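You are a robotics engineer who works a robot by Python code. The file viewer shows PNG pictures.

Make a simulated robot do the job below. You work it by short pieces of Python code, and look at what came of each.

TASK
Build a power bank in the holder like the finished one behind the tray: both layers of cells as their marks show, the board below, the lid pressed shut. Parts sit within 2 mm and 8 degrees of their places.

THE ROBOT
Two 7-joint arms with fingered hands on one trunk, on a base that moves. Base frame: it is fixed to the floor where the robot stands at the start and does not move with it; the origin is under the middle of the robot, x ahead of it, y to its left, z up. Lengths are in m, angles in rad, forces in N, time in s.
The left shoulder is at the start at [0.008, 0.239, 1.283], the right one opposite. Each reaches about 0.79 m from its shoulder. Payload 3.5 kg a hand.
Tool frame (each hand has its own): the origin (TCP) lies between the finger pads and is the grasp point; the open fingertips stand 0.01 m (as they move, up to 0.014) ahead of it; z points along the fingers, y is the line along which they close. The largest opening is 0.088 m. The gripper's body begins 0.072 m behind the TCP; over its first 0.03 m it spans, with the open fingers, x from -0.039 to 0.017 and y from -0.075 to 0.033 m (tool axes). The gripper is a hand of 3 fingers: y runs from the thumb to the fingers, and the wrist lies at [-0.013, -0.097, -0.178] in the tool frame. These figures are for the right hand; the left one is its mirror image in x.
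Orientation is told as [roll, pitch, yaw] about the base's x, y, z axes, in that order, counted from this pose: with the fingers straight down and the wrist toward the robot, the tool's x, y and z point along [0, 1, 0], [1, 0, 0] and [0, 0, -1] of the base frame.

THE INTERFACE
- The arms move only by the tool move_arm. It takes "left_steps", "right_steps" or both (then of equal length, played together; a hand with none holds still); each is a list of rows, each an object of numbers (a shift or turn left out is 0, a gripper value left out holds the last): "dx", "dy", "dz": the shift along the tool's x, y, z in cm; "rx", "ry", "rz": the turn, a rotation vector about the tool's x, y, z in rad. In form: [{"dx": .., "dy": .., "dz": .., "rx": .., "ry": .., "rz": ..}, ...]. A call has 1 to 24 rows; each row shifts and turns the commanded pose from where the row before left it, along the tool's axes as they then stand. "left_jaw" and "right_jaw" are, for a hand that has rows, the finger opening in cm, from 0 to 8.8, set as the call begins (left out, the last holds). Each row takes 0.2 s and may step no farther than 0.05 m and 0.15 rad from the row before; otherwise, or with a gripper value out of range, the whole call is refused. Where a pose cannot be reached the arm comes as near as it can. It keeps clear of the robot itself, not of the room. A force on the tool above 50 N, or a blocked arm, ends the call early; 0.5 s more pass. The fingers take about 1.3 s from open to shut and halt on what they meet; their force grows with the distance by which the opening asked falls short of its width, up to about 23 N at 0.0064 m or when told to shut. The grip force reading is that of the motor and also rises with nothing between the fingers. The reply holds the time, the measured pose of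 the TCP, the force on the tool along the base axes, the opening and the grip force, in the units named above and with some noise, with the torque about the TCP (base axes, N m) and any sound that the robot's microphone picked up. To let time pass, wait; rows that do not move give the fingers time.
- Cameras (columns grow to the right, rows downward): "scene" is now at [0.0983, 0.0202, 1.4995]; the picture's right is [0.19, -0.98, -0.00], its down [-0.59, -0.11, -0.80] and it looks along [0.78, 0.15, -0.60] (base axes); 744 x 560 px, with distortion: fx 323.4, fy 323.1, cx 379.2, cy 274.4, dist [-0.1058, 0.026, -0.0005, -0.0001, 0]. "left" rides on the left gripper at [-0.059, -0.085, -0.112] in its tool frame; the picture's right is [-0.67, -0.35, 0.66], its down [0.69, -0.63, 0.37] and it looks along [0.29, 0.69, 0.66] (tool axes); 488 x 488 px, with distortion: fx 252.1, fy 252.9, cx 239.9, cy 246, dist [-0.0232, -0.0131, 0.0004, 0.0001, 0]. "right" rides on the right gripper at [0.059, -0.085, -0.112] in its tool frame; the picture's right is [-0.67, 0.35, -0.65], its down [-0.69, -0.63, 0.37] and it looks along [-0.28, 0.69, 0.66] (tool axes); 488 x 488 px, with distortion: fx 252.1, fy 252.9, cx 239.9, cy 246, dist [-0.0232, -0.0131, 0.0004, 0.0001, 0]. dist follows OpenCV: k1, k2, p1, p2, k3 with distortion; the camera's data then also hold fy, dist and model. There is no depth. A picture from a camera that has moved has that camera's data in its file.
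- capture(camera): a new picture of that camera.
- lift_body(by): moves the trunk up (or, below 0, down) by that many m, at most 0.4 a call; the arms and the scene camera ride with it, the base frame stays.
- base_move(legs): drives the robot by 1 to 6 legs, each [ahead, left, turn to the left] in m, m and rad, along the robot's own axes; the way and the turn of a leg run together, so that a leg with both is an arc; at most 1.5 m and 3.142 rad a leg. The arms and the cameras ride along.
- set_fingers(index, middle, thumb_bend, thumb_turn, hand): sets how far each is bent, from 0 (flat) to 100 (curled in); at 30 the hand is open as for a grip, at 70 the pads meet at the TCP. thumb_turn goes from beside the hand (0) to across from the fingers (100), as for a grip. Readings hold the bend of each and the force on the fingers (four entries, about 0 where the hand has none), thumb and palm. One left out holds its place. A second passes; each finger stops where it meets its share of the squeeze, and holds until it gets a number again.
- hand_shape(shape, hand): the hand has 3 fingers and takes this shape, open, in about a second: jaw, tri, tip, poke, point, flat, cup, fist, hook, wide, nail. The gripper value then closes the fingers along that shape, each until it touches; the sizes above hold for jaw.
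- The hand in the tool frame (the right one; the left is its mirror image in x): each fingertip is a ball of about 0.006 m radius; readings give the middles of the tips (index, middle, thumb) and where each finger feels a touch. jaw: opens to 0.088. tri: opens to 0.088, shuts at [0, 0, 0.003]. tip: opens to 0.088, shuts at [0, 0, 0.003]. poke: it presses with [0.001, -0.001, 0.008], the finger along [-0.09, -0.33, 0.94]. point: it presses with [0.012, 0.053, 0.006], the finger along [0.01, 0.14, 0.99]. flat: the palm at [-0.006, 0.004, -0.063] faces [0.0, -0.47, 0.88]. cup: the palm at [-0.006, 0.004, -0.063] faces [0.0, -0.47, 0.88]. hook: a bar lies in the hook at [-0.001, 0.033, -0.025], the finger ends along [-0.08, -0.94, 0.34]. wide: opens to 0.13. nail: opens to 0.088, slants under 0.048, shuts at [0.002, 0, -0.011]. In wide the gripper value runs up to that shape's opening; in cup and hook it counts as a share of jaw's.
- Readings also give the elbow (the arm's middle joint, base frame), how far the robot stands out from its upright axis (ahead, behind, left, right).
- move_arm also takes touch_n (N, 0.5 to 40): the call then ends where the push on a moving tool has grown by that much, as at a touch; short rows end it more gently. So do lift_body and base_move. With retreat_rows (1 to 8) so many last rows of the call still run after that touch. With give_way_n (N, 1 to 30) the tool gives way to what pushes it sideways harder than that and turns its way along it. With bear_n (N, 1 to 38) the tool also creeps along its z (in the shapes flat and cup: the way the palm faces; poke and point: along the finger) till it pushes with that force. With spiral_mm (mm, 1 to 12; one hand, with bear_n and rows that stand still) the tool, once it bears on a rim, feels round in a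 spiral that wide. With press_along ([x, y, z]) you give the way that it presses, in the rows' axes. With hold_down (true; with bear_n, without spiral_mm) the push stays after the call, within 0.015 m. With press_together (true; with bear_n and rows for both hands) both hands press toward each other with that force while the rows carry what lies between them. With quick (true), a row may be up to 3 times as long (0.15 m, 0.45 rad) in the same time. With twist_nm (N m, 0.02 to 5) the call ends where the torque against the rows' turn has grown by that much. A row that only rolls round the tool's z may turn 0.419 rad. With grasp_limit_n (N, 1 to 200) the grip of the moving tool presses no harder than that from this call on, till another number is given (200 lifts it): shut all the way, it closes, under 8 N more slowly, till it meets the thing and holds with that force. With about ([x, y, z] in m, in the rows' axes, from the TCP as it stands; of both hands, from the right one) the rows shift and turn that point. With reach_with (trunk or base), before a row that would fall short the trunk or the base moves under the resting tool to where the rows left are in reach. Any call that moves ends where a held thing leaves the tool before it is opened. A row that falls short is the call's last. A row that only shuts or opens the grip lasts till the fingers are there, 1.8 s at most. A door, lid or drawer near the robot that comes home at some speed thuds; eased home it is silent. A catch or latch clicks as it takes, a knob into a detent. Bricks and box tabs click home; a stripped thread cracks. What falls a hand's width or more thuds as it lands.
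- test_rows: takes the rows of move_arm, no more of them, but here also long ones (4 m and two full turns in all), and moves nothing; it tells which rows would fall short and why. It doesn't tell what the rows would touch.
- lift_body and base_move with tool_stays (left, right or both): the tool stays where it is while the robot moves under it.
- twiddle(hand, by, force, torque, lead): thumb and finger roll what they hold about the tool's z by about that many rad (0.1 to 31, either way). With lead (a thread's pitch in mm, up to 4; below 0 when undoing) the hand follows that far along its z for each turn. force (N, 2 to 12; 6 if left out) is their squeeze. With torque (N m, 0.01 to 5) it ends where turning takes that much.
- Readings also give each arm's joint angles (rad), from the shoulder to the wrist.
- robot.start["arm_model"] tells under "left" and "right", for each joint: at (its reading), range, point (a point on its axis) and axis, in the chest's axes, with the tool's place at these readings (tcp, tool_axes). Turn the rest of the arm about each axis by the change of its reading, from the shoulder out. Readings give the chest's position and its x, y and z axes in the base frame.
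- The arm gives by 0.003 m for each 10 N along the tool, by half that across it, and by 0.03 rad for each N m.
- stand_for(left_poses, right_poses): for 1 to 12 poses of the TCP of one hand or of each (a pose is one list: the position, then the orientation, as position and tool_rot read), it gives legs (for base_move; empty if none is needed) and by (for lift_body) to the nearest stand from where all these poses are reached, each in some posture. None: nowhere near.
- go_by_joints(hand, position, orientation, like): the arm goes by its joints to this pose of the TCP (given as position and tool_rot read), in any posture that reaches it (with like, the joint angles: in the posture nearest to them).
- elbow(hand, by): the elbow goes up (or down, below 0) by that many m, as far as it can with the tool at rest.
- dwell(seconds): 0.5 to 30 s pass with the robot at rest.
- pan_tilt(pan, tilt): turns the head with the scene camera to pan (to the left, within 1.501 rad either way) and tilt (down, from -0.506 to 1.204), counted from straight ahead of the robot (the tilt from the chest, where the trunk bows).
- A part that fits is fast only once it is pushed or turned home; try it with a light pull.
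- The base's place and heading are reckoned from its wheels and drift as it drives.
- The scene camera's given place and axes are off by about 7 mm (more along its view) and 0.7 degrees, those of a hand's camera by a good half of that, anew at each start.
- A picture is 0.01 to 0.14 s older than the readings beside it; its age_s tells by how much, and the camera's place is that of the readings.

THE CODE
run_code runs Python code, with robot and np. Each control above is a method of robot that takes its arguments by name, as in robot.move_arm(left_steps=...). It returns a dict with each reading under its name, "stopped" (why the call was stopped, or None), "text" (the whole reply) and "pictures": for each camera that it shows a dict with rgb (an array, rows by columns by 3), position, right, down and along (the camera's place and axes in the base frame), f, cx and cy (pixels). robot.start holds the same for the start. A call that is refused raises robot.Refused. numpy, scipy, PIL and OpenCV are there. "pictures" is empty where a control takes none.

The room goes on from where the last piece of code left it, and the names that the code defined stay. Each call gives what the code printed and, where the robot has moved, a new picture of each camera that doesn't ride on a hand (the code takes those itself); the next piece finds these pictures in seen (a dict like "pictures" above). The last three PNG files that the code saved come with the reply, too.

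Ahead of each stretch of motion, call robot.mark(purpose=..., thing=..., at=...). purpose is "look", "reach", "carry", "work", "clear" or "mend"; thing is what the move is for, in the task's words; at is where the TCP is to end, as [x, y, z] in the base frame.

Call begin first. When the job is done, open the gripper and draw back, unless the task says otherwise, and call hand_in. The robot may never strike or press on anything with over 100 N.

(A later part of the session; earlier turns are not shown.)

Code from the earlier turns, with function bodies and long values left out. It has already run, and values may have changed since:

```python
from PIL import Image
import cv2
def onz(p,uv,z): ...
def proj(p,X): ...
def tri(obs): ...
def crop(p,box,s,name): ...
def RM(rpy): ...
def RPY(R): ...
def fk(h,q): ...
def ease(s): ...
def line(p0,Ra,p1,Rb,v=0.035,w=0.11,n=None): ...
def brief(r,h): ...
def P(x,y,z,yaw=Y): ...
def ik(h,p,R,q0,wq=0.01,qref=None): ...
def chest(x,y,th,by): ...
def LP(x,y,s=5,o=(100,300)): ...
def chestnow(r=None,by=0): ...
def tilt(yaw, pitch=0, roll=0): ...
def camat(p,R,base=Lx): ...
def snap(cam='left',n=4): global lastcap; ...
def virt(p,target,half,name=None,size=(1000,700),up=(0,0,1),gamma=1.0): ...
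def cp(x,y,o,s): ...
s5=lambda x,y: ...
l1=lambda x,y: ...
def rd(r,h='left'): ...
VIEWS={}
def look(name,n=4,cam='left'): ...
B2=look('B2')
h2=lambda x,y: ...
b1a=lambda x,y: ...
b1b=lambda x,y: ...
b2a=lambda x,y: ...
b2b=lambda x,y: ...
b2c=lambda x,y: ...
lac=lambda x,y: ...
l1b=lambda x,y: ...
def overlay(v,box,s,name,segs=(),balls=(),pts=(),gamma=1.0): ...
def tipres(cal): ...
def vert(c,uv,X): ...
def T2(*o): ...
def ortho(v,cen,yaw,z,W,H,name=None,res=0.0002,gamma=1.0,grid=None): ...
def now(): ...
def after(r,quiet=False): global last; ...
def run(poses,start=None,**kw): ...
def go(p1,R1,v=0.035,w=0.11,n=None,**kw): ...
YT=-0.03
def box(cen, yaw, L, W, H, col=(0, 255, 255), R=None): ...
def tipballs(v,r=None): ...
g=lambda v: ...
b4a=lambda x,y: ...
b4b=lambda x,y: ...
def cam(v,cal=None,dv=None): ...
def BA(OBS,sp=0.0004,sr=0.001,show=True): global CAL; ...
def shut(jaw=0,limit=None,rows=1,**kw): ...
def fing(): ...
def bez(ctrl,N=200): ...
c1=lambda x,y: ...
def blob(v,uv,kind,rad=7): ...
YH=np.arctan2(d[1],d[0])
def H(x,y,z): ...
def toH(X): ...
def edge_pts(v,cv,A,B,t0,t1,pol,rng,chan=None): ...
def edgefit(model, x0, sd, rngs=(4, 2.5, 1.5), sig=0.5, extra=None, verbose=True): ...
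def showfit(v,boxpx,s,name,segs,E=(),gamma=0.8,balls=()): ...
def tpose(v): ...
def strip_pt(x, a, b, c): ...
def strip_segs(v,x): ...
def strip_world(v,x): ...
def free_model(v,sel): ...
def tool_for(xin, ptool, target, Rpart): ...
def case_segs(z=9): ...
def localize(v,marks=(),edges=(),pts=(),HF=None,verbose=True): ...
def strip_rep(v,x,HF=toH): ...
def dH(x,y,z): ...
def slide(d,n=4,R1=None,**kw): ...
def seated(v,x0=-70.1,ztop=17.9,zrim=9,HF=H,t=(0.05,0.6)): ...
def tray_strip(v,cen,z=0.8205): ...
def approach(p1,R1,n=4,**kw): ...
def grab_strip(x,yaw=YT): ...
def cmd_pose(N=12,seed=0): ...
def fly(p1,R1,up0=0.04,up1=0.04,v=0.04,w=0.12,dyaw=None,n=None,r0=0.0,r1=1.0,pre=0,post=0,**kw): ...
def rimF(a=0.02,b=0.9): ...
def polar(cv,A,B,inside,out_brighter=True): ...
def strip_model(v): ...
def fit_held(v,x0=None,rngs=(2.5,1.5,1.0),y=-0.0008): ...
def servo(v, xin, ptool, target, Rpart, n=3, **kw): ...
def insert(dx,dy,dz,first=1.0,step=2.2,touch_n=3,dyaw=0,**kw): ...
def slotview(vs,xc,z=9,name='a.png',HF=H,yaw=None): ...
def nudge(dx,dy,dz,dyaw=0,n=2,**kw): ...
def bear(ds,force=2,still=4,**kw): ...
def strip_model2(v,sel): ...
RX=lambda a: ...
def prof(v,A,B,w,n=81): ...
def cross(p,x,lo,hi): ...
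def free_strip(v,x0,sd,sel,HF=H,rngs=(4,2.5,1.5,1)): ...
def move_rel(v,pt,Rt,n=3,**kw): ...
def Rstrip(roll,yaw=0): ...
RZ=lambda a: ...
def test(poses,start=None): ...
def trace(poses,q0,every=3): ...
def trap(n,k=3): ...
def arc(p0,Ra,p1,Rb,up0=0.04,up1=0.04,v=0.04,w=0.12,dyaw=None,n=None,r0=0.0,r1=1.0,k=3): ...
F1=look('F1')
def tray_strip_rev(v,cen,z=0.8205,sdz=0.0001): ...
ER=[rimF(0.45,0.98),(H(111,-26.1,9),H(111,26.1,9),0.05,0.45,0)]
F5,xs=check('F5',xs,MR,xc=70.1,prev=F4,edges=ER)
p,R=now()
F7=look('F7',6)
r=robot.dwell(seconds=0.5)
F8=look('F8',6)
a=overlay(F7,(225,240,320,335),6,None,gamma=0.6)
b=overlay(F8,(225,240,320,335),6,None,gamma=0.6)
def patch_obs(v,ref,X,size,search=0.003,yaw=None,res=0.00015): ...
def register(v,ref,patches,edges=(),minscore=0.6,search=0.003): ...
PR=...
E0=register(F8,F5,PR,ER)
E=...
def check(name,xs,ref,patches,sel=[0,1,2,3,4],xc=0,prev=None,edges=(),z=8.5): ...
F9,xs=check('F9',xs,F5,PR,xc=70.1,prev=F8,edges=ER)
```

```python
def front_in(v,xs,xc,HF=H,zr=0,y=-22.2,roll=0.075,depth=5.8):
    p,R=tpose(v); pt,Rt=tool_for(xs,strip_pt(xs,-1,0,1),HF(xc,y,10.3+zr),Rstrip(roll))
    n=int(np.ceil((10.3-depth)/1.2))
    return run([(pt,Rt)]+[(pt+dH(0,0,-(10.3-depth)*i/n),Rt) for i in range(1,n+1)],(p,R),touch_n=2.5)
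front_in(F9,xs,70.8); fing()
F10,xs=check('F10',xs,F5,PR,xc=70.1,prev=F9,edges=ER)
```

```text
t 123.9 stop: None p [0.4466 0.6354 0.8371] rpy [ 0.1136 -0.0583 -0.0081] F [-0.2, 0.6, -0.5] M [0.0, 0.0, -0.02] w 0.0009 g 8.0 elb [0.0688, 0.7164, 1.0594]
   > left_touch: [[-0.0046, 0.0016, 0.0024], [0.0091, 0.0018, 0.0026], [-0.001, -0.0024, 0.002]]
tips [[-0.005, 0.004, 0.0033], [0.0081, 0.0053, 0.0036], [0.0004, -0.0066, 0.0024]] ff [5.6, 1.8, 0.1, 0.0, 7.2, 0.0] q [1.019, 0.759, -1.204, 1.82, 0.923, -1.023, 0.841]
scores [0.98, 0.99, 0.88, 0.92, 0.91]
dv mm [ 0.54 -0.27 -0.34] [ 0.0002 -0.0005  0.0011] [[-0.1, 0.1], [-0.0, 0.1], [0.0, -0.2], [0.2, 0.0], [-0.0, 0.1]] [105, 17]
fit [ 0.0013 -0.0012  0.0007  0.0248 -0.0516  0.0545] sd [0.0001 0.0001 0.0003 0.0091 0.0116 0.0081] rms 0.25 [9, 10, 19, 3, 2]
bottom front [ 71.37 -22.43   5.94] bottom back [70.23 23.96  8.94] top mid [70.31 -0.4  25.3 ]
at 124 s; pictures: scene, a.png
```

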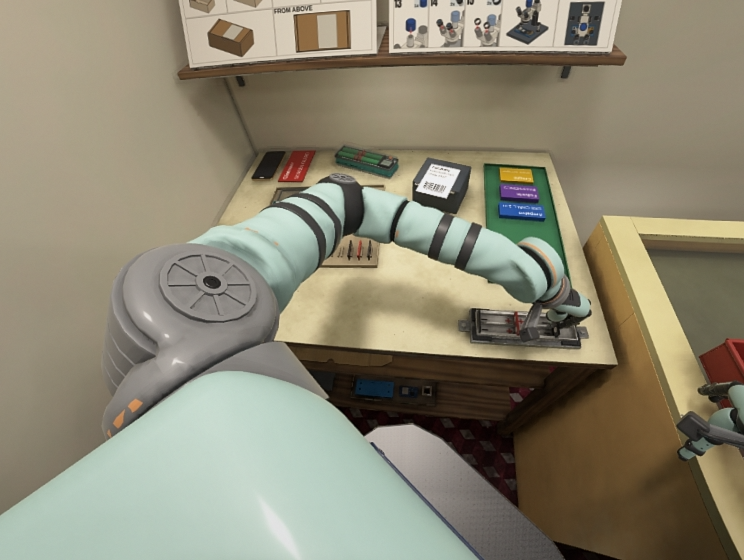

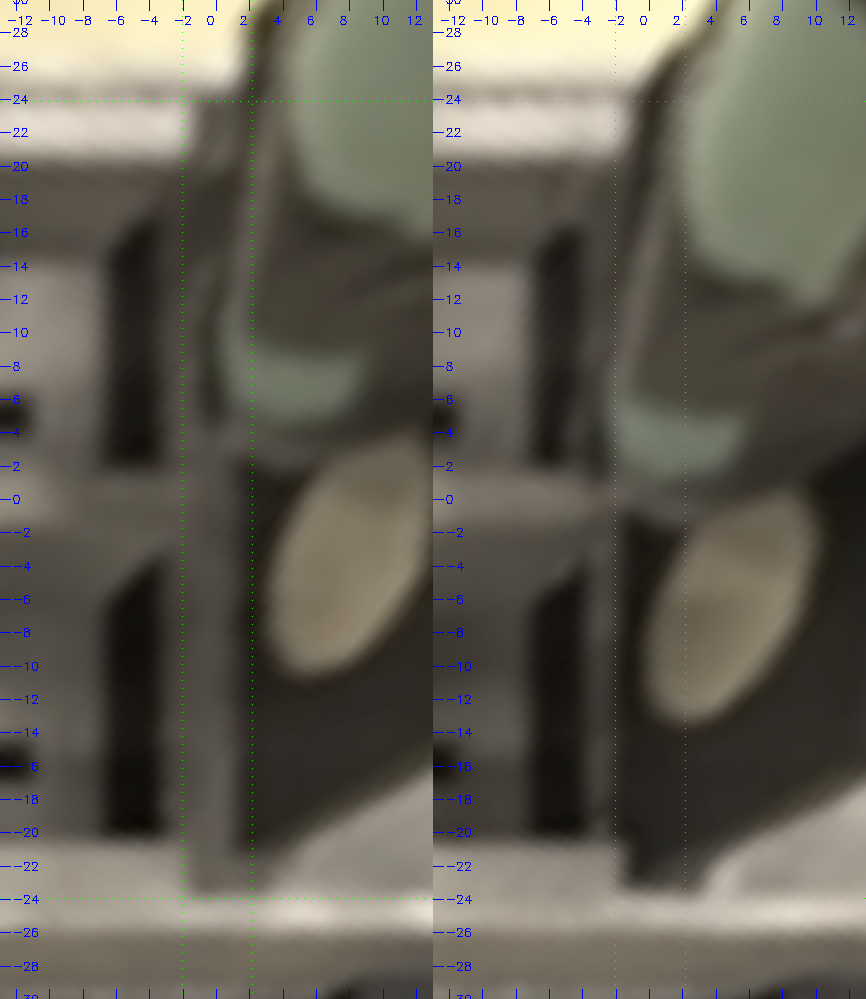

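```python
def back_in(v,xs,xc,HF=H,zr=0,yb=22.7,zend=1.0,dyaw=-0.005):
    p,R=tpose(v); ps=[]
    for zb,roll,y in [(9.7,0.07,yb),(8.5,0.05,yb),(7.2,0.025,yb),(6.0,0.005,yb+0.3),(4.4,0,yb+0.5),(2.7,0,yb+0.5),(zend,0,yb+0.5)]:
        ps.append(tool_for(xs,strip_pt(xs,1,0,1),HF(xc,y,zb+zr),Rstrip(roll,dyaw)))
    return run(ps,(p,R),touch_n=3)
back_in(F10,xs,71.0); fing()
F11,xs=check('F11',xs,F5,PR,xc=70.1,prev=F10,edges=ER,sel=[0,1])
```

```text
t 125.6 stop: None p [0.4475 0.6354 0.8303] rpy [ 0.0518 -0.0294 -0.037 ] F [0.5, -0.3, -0.6] M [0.01, 0.0, 0.02] w 0.0009 g 8.4 elb [0.0749, 0.7183, 1.0643]
   > left_touch: [[-0.0051, 0.001, 0.0033], [0.0084, 0.0025, 0.0026], [-0.0009, -0.002, 0.0022]]
tips [[-0.005, 0.004, 0.0033], [0.0081, 0.0053, 0.0036], [-0.0014, -0.0074, 0.0018]] ff [5.9, 1.6, 0.0, 0.0, 7.3, 0.0] q [1.04, 0.763, -1.222, 1.763, 1.04, -0.949, 0.733]
scores [0.98, 0.98, 0.92, 0.93, 0.86]
dv mm [ 0.05  0.3  -0.42] [ 0.0001  0.0005 -0.0005] [[0.0, 0.3], [0.1, 0.1], [-0.2, -0.0], [0.2, 0.1], [-0.2, -0.1]] [106, 18]
fit [ 0.001  -0.0012  0.0003  0.0557 -0.0292  0.0279] sd [0.0003 0.0001 0.0006 0.0567 0.0294 0.0344] rms 0.35 [9, 9]
bottom front [ 70.74 -22.94   0.38] bottom back [69.9  23.54  1.43] top mid [70.82 -0.1  18.79]
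at 126 s; pictures: scene, a.png
```

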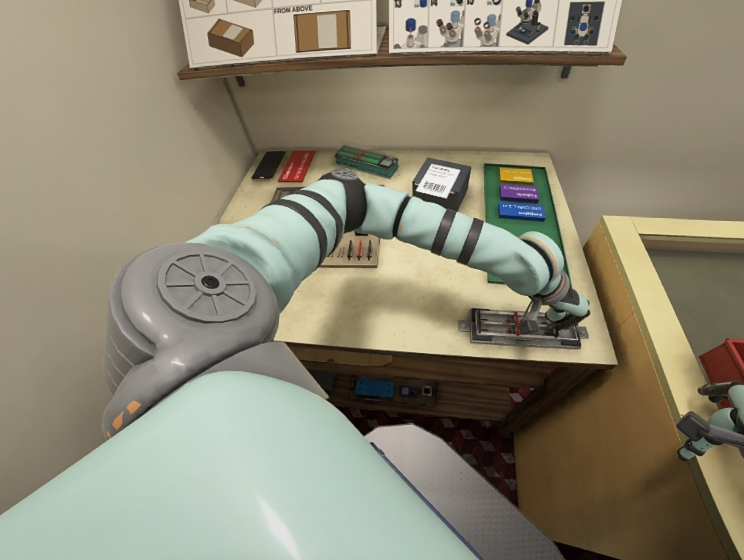

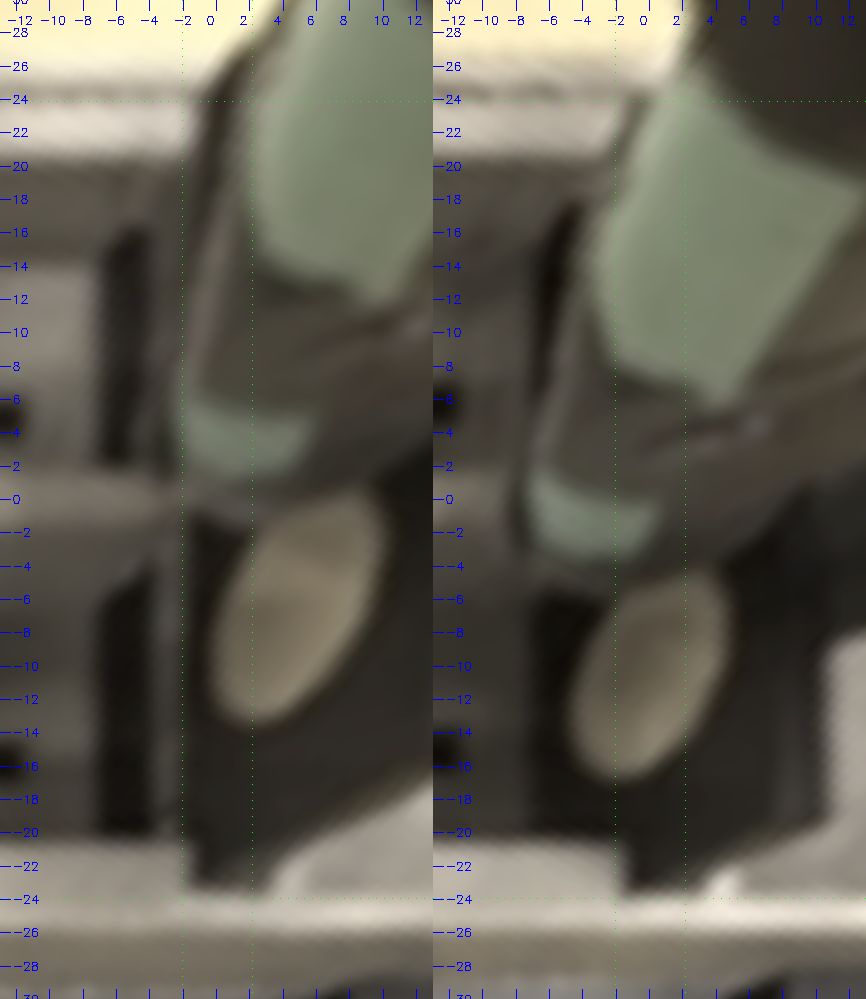

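```python
robot.mark(purpose="clear", thing="second black contact strip", at=H(70,0,55).tolist())
shut(0.7)
p,R=now(); run(line(p,R,p+[0,0,0.04],RM([0,0,YH]),n=4),(p,R))
F12=look('F12',6); register(F12,F5,PR[:4],ER[:1])
x,E=seated(F12,x0=70.8,t=(0.05,0.5))
showfit(F12,(215,190,365,375),6,'a.png',case_segs()+box(H(x[0],x[1],x[2]),YH,0.0032,0.0465,0.0179,(255,0,255)),E,gamma=0.7)
crop(F1,(295,165,405,260),10,'b.png')
crop(B2,(220,305,285,370),14,'c.png')
```

```text
t 126.7 stop: None p [0.4475 0.6353 0.8304] rpy [ 0.0516 -0.0294 -0.0372] F [0.8, -0.2, 0.1] M [0.02, 0.03, 0.03] w 0.007 g 0.0 elb [0.0749, 0.7183, 1.0643]
   > left_mean force: [0.01, -0.09, 0.28]
t 128.2 stop: None p [0.4475 0.6353 0.8702] rpy [ 0.0013  0.0003 -0.0819] F [-0.1, 0.7, 0.6] M [0.0, -0.03, -0.01] w 0.0079 g 0.1 elb [0.0772, 0.7277, 1.0997]
scores [0.98, 0.99, 0.93, 0.59]
dv mm [ 1.37  0.35 -0.59] [-0.      0.     -0.0004] [[0.1, -0.0], [0.1, -0.1], [-0.2, 0.0]] [96]
fit [70.7688 -0.188  16.6236  0.2795] sd [0.3768 0.285  0.7058 0.2858] rms 0.08 [18, 2]
at 128 s; pictures: scene, a.png, b.png, c.png
```

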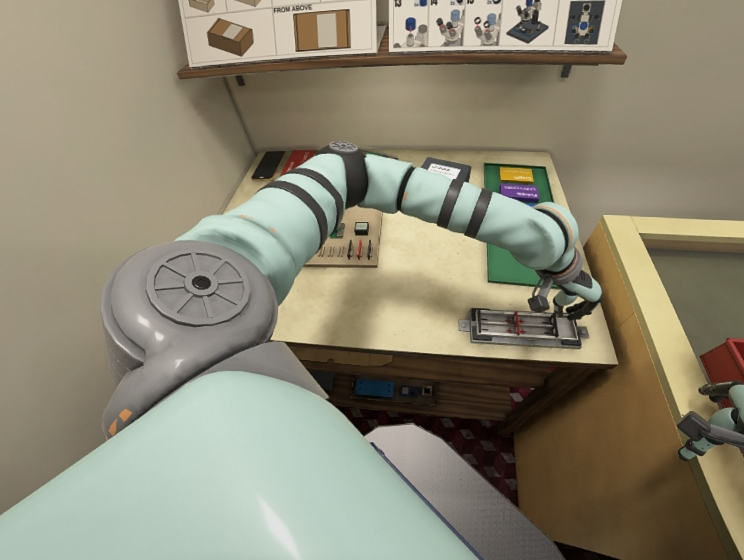

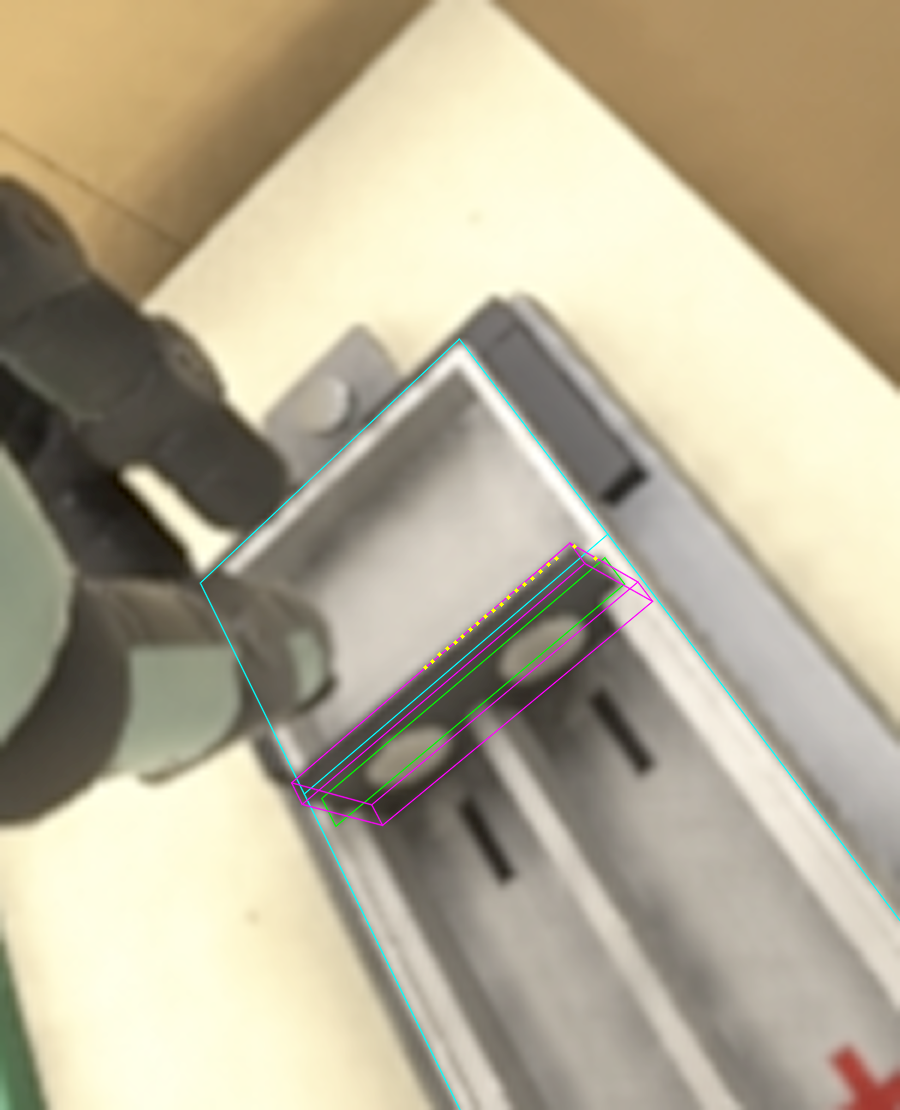

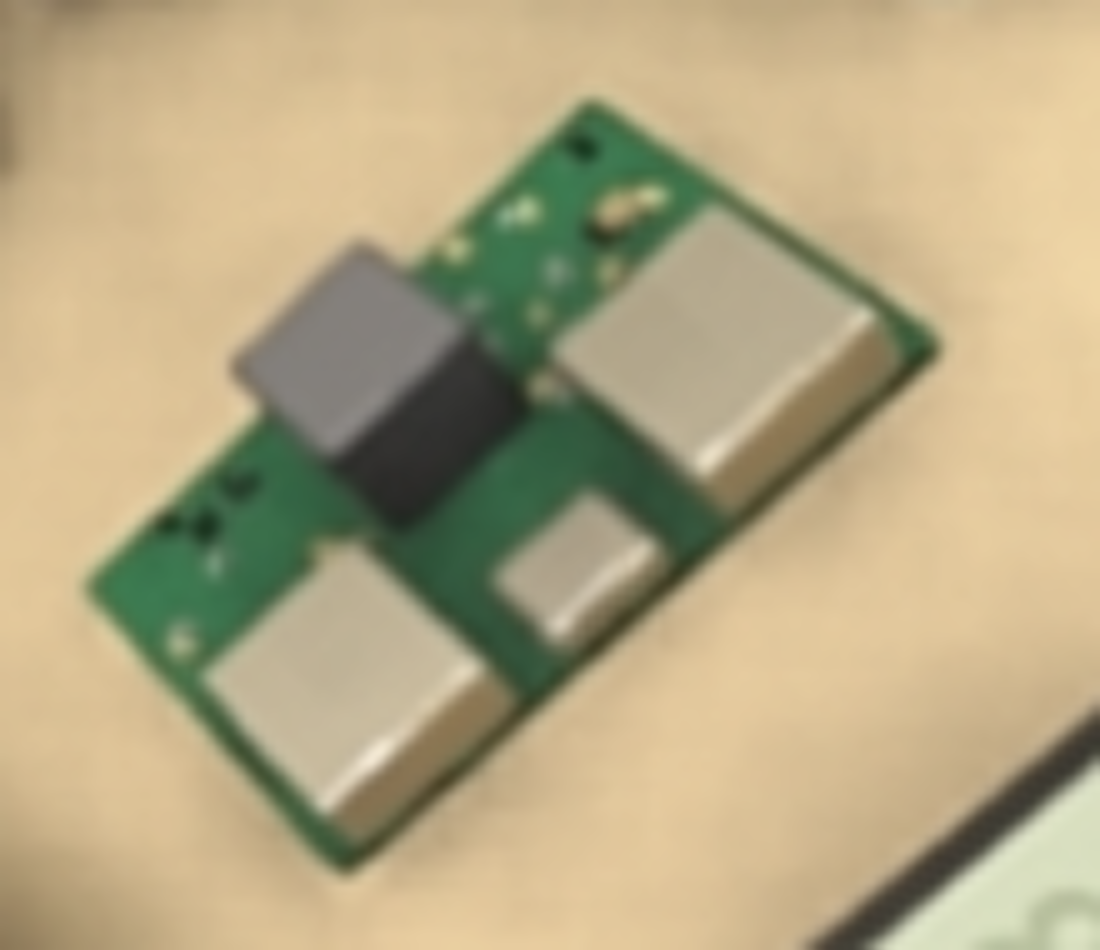

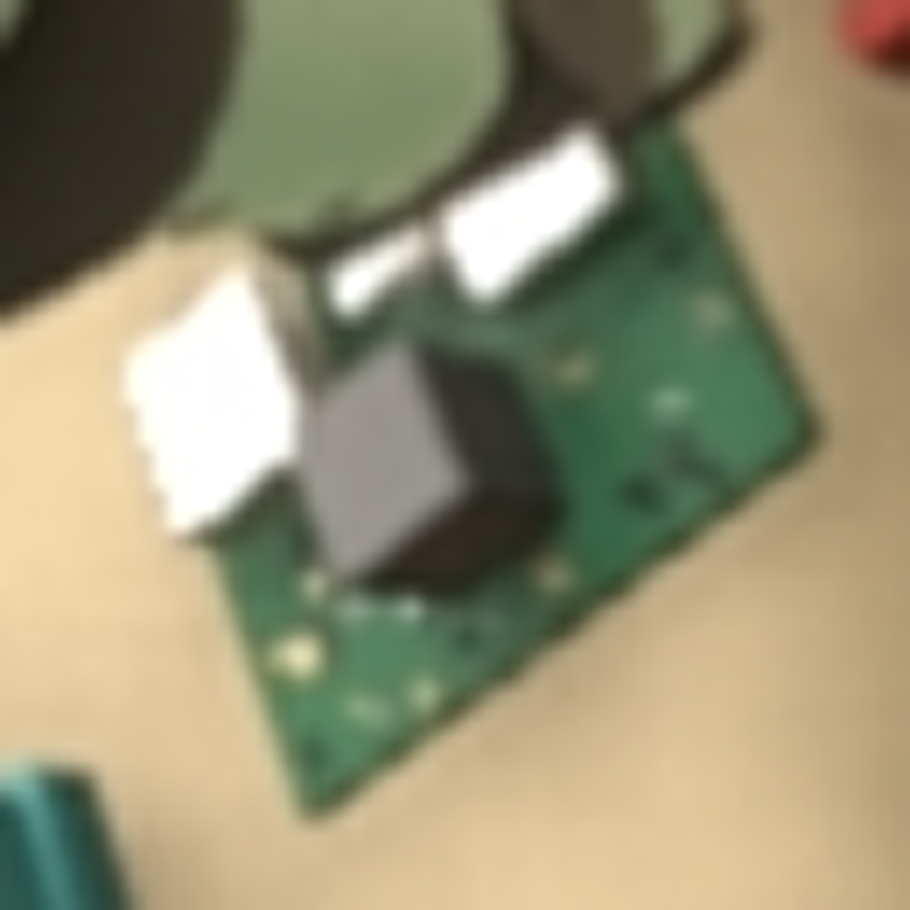

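```python
import inspect
names='now after run go fly arc line slide approach nudge insert bear move_rel servo tool_for shut fing cmd_pose test ik fk trace chestnow tilt RM RPY RX RZ Rstrip look cam tpose proj onz tri T2 cp crop virt ortho overlay showfit box tipballs edgefit polar blob localize register rimF case_segs slotview strip_model strip_model2 strip_pt strip_rep strip_segs tray_strip tray_strip_rev seated check front_in back_in H toH dH'.split()
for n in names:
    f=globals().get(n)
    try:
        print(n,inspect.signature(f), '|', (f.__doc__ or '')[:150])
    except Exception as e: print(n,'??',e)
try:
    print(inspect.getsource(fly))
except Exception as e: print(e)
print(list(VIEWS.keys()))
print(now())
```

```text
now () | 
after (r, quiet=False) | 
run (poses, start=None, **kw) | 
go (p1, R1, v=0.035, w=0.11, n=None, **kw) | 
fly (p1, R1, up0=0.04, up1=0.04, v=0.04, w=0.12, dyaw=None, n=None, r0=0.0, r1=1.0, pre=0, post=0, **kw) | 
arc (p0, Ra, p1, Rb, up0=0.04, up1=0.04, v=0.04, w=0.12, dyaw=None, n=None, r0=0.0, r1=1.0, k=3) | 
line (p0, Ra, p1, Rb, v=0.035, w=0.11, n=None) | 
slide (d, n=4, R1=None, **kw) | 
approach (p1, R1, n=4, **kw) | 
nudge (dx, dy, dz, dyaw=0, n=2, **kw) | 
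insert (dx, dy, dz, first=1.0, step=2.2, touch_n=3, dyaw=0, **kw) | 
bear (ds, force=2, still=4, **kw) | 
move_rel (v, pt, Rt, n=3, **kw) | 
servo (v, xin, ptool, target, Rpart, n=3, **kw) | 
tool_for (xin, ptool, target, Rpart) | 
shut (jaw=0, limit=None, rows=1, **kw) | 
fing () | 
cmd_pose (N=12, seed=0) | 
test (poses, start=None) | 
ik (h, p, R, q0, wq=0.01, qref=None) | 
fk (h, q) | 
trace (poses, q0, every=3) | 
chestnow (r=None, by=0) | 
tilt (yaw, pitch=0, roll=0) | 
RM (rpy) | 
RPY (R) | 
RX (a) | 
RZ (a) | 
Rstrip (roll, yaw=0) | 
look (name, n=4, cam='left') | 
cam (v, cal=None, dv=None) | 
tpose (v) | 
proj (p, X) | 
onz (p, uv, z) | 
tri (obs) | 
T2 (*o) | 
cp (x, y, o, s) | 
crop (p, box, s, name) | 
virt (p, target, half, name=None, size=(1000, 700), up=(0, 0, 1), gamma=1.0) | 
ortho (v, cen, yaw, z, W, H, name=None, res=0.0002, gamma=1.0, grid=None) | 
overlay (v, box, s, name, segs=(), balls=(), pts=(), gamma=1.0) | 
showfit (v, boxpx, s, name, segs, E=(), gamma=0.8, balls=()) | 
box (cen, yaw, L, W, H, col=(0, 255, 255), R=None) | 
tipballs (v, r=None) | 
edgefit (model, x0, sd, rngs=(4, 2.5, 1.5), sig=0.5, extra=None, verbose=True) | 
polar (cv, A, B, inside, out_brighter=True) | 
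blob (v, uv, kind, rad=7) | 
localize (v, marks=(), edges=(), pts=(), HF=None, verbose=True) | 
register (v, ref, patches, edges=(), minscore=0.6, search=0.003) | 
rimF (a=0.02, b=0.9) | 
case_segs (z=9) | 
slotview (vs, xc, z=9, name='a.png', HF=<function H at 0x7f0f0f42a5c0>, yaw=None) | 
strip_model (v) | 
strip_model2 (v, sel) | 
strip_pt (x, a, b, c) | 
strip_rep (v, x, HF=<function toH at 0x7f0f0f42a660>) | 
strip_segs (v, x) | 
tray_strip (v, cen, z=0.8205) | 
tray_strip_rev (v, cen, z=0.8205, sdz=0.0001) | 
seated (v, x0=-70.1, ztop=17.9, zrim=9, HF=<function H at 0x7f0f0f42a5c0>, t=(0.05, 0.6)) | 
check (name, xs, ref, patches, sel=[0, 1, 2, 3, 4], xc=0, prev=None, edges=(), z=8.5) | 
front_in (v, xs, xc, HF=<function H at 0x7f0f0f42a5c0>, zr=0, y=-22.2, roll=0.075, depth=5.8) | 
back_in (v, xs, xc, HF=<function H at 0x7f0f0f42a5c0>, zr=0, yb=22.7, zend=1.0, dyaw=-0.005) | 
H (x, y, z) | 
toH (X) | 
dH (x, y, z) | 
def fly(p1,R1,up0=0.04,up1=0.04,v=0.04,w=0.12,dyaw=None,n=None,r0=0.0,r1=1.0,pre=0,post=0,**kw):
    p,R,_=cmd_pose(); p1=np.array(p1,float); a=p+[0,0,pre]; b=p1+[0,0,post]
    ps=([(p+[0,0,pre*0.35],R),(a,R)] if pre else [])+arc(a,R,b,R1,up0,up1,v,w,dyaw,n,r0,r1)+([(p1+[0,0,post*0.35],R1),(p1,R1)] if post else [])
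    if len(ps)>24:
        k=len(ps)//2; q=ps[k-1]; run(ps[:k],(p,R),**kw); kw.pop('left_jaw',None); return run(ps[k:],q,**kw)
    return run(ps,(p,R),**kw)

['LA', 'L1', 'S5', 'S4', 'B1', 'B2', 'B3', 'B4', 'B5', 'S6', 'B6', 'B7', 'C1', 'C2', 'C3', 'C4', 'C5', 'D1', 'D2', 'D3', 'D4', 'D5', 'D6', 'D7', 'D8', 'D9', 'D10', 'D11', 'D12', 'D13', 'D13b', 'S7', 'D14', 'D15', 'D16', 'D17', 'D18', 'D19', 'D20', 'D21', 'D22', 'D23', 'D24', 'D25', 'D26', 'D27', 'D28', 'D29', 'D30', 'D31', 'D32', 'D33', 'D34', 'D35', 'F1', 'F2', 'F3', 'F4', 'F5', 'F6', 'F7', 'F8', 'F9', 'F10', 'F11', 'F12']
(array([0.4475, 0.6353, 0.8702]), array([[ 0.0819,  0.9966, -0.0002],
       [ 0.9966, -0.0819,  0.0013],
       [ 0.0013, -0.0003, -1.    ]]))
at 128 s; pictures: none, as the robot has not moved
```

```python
crop(VIEWS['F1'],(0,0,488,488),2,'a.png')
crop(VIEWS['F1'],(295,165,395,260),10,'b.png')
v=look('S8',3,'scene'); crop(v,(150,100,744,560),2,'c.png')
```

```text
at 128 s; pictures: a.png, b.png, c.png
```

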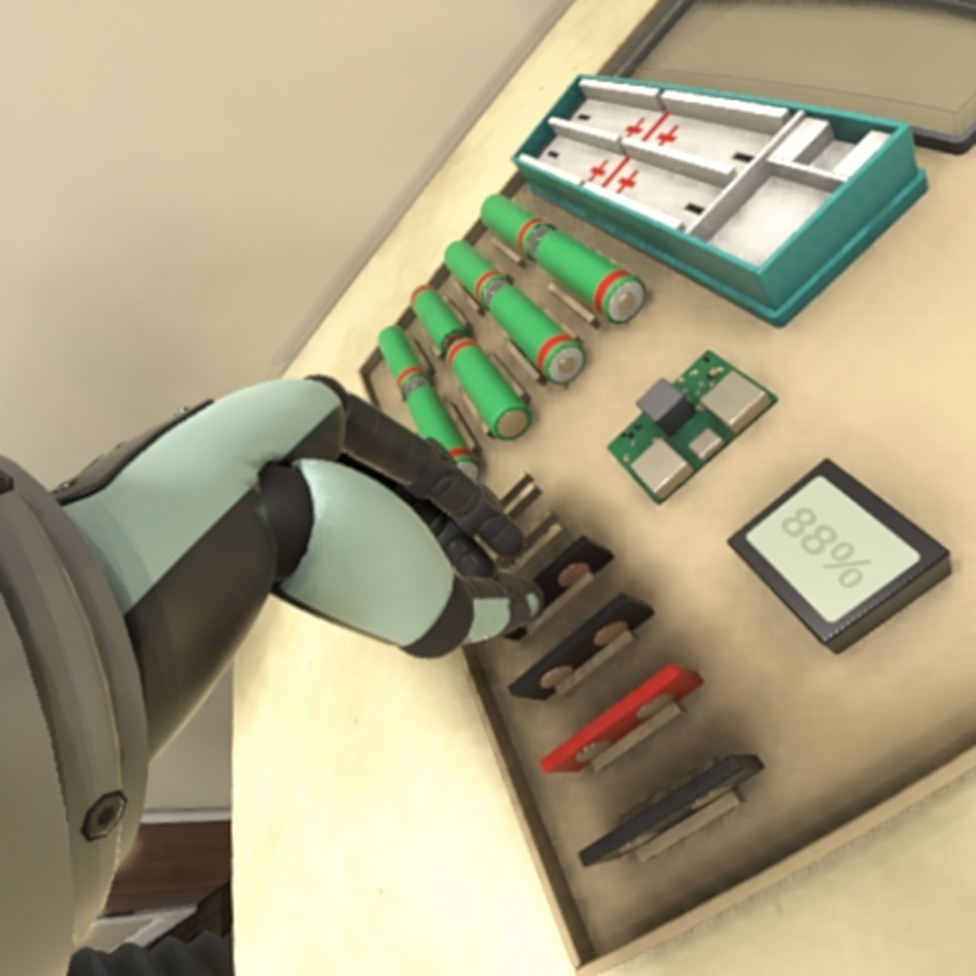

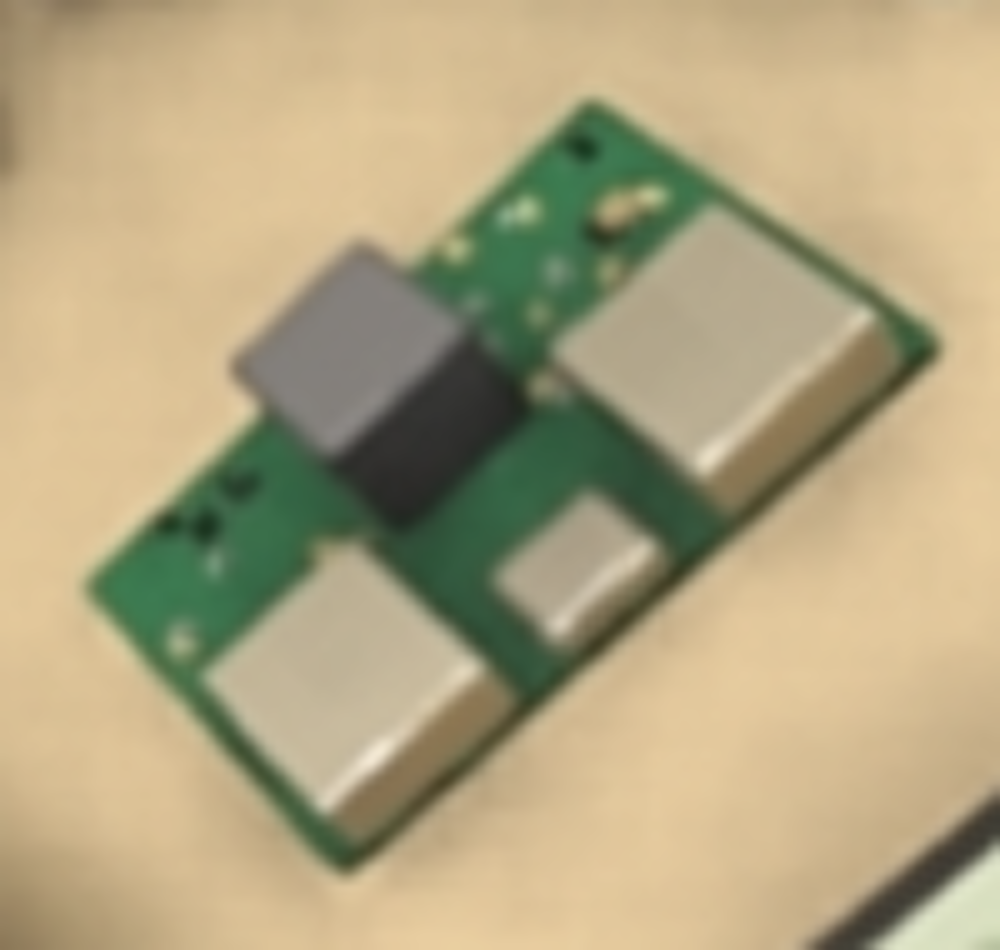

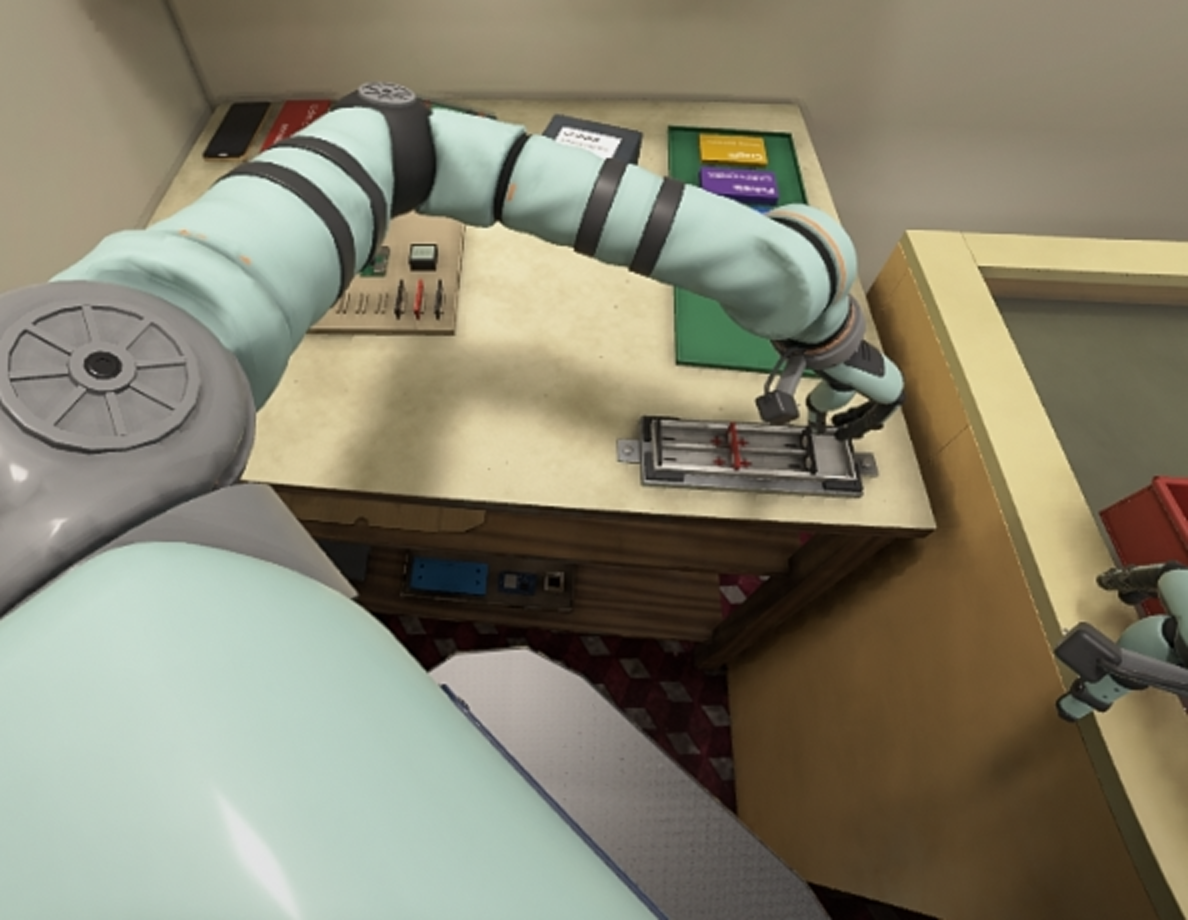

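```python
o1=(295,165);o2=(220,305)
f=lambda x,y:cp(x,y,o1,10); b=lambda x,y:cp(x,y,o2,14)
print('FL',T2(('F1',f(85,587)),('B2',b(822,430))))
print('BL',T2(('F1',f(592,97)),('B2',b(312,822))))
for nm,uv in dict(BL=(592,97),FL=(85,587),BR=(941,345),FR=(345,862)).items(): print(nm,onz(cam(VIEWS['F1']),f(*uv),0.803))
for z in (0.811,0.812,0.813,0.814):
  print(z,[onz(cam(VIEWS['F1']),f(*uv),z)[:2].round(4).tolist() for uv in [(363,238),(231,367),(334,458),(471,326)]])
  print(z,[onz(cam(VIEWS['B2']),b(*uv),z)[:2].round(4).tolist() for uv in [(407,343),(297,430),(345,580),(470,485)]])
crop(VIEWS['LA'],(0,0,488,488),2,'a.png')
crop(VIEWS['F12'],(0,0,488,488),2,'b.png')
v=look('G0',4); crop(v,(0,0,488,488),2,'c.png')
```

```text
FL (array([-0.0156,  0.8888,  0.8029]), [(-0.2, 0.6), (-0.3, 0.4)])
BL (array([-0.0144,  0.9356,  0.8026]), [(-0.1, 0.5), (-0.3, 0.3)])
BL [-0.0143  0.9358  0.803 ]
FL [-0.0158  0.8893  0.803 ]
BR [0.0177 0.9344 0.803 ]
FR [0.0156 0.8889 0.803 ]
0.811 [[-0.0132, 0.9186], [-0.0136, 0.9069], [-0.0019, 0.9067], [-0.0016, 0.9182]]
0.811 [[0.0033, 0.9086], [0.0037, 0.9192], [-0.0069, 0.92], [-0.0074, 0.9085]]
0.812 [[-0.0123, 0.9185], [-0.0127, 0.9068], [-0.0011, 0.9067], [-0.0008, 0.9181]]
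0.812 [[0.0027, 0.908], [0.0031, 0.9185], [-0.0075, 0.9193], [-0.0079, 0.9078]]
0.813 [[-0.0115, 0.9183], [-0.0118, 0.9068], [-0.0003, 0.9066], [-0.0, 0.918]]
0.813 [[0.0021, 0.9074], [0.0025, 0.9179], [-0.008, 0.9187], [-0.0085, 0.9072]]
0.814 [[-0.0106, 0.9182], [-0.011, 0.9067], [0.0005, 0.9065], [0.0007, 0.9178]]
0.814 [[0.0015, 0.9068], [0.0019, 0.9172], [-0.0085, 0.918], [-0.009, 0.9066]]
at 128 s; pictures: a.png, b.png, c.png
```

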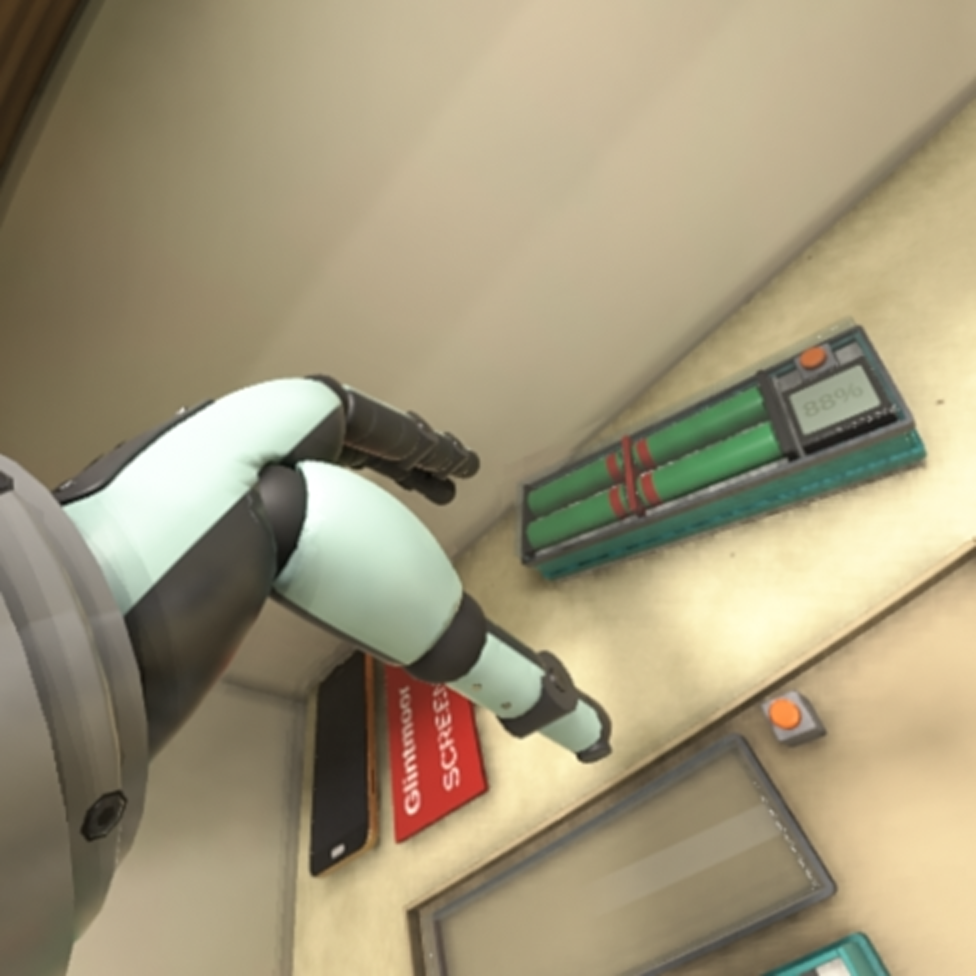

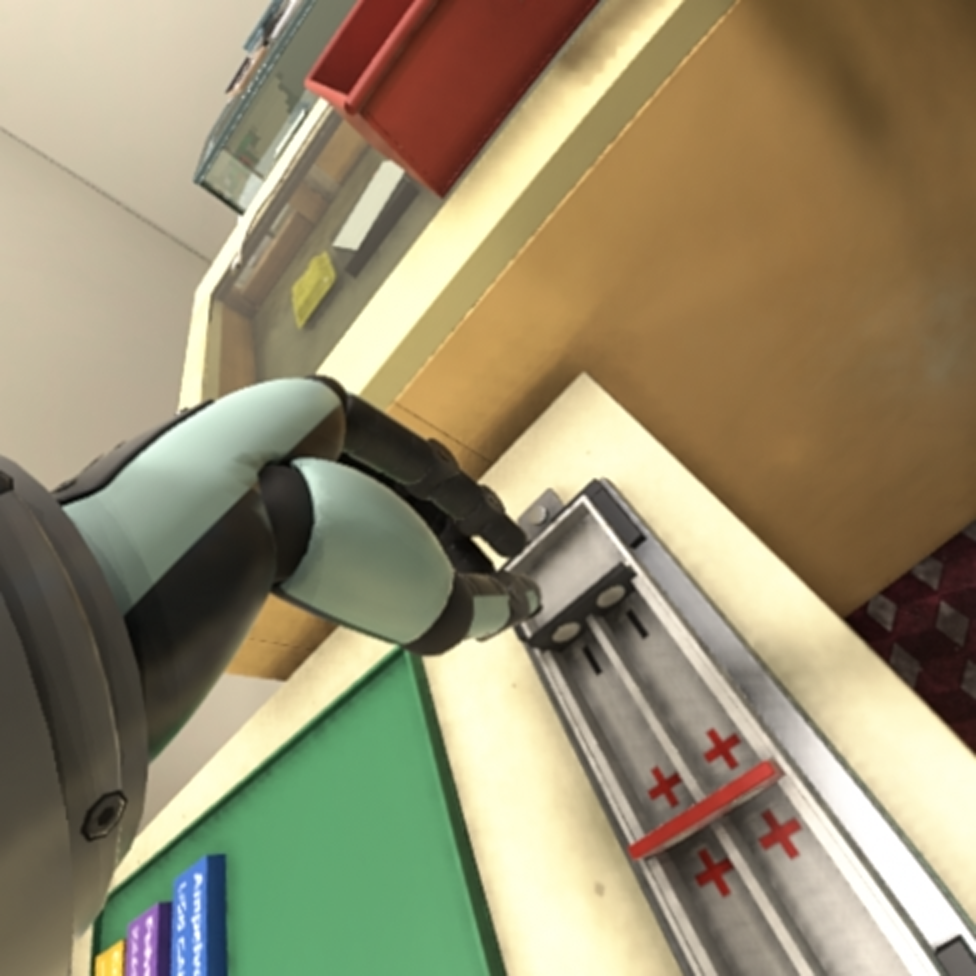

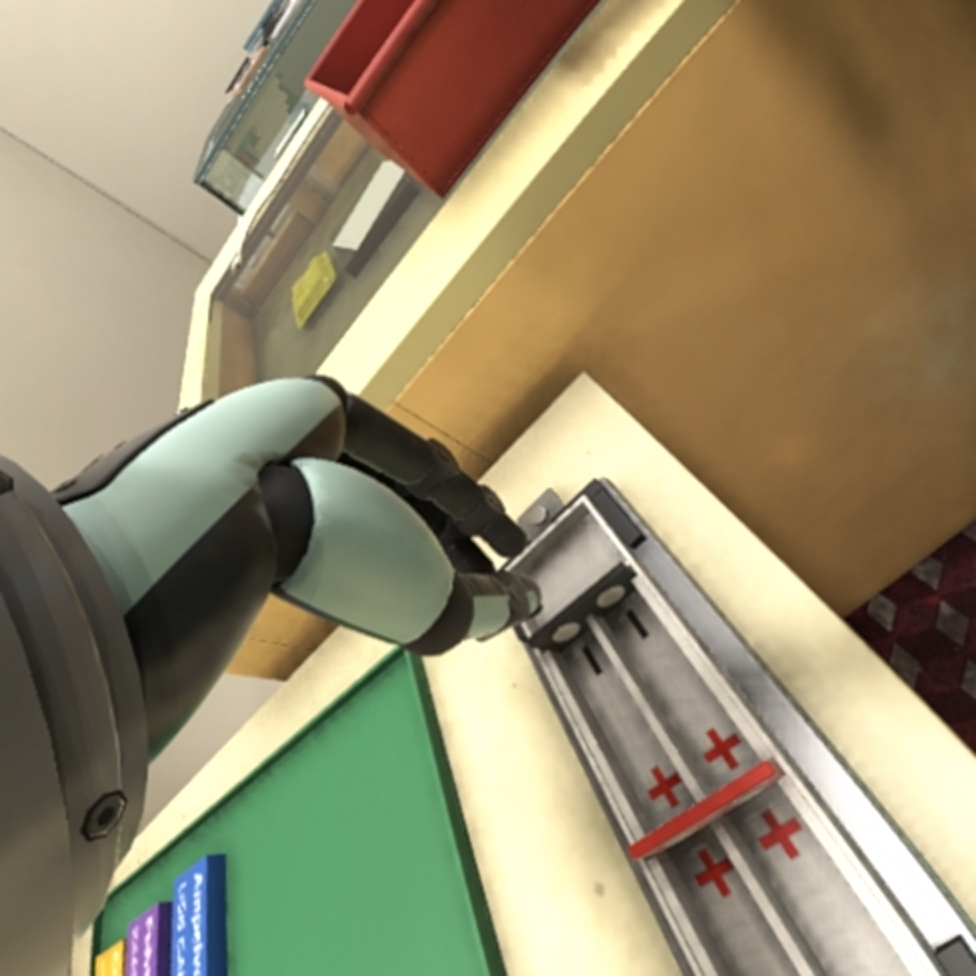

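```python
for nm,uv in dict(a=(708,205),b=(553,352),c=(705,470),d=(875,312),e=(205,680),f=(350,545),g=(485,670),h=(325,810)).items(): print(nm,onz(cam(VIEWS['F1']),f(*uv),0.8092))
for uv in [(905,360),(735,512),(520,700),(360,840)]: print(onz(cam(VIEWS['F1']),f(*uv),0.803))
CUBE=np.array([-0.0042,0.912,0.815])
robot.mark(purpose='reach',thing='board',at=[-0.005,0.912,0.815])
after(robot.hand_shape(shape='tip',hand='left')); fing()
v=look('G1',3); crop(v,(0,0,488,488),2,'a.png')
p,R,_=cmd_pose(); print(p,RPY(R))
ps=arc(p,R,CUBE+[0,0,0.03],RM([0,0,np.pi/2+YT]),0.03,0.05); print(len(ps)); test(ps,(p,R))
```

```text
a [0.0033 0.9324 0.8092]
b [0.003  0.9202 0.8092]
c [0.0168 0.9199 0.8092]
d [0.0169 0.9324 0.8092]
e [0.0022 0.891  0.8092]
f [0.0026 0.9034 0.8092]
g [0.0163 0.9032 0.8092]
h [0.0157 0.8906 0.8092]
[0.0168 0.9326 0.803 ]
[0.0164 0.92   0.803 ]
[0.0157 0.9035 0.803 ]
[0.0151 0.8906 0.803 ]
t 129.1 stop: None p [0.4476 0.6351 0.8701] rpy [ 0.0016  0.0004 -0.0816] F [-0.1, 0.1, -0.6] M [-0.01, 0.02, -0.03] w 0.0748 g 0.0 elb [0.0772, 0.7277, 1.0997]
tips [[-0.0005, 0.0479, 0.0021], [0.0078, -0.003, -0.0392], [0.0, -0.0492, 0.0011]] ff [0.0, 0.1, 0.0, 0.1, 0.0, 0.1] q [1.162, 0.817, -1.243, 1.787, 1.269, -0.96, 0.658]
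[0.4482 0.6342 0.8712] [ 0.0015 -0.0004 -0.0821]
17
every row is in reach
at 136 s; pictures: scene, a.png
```

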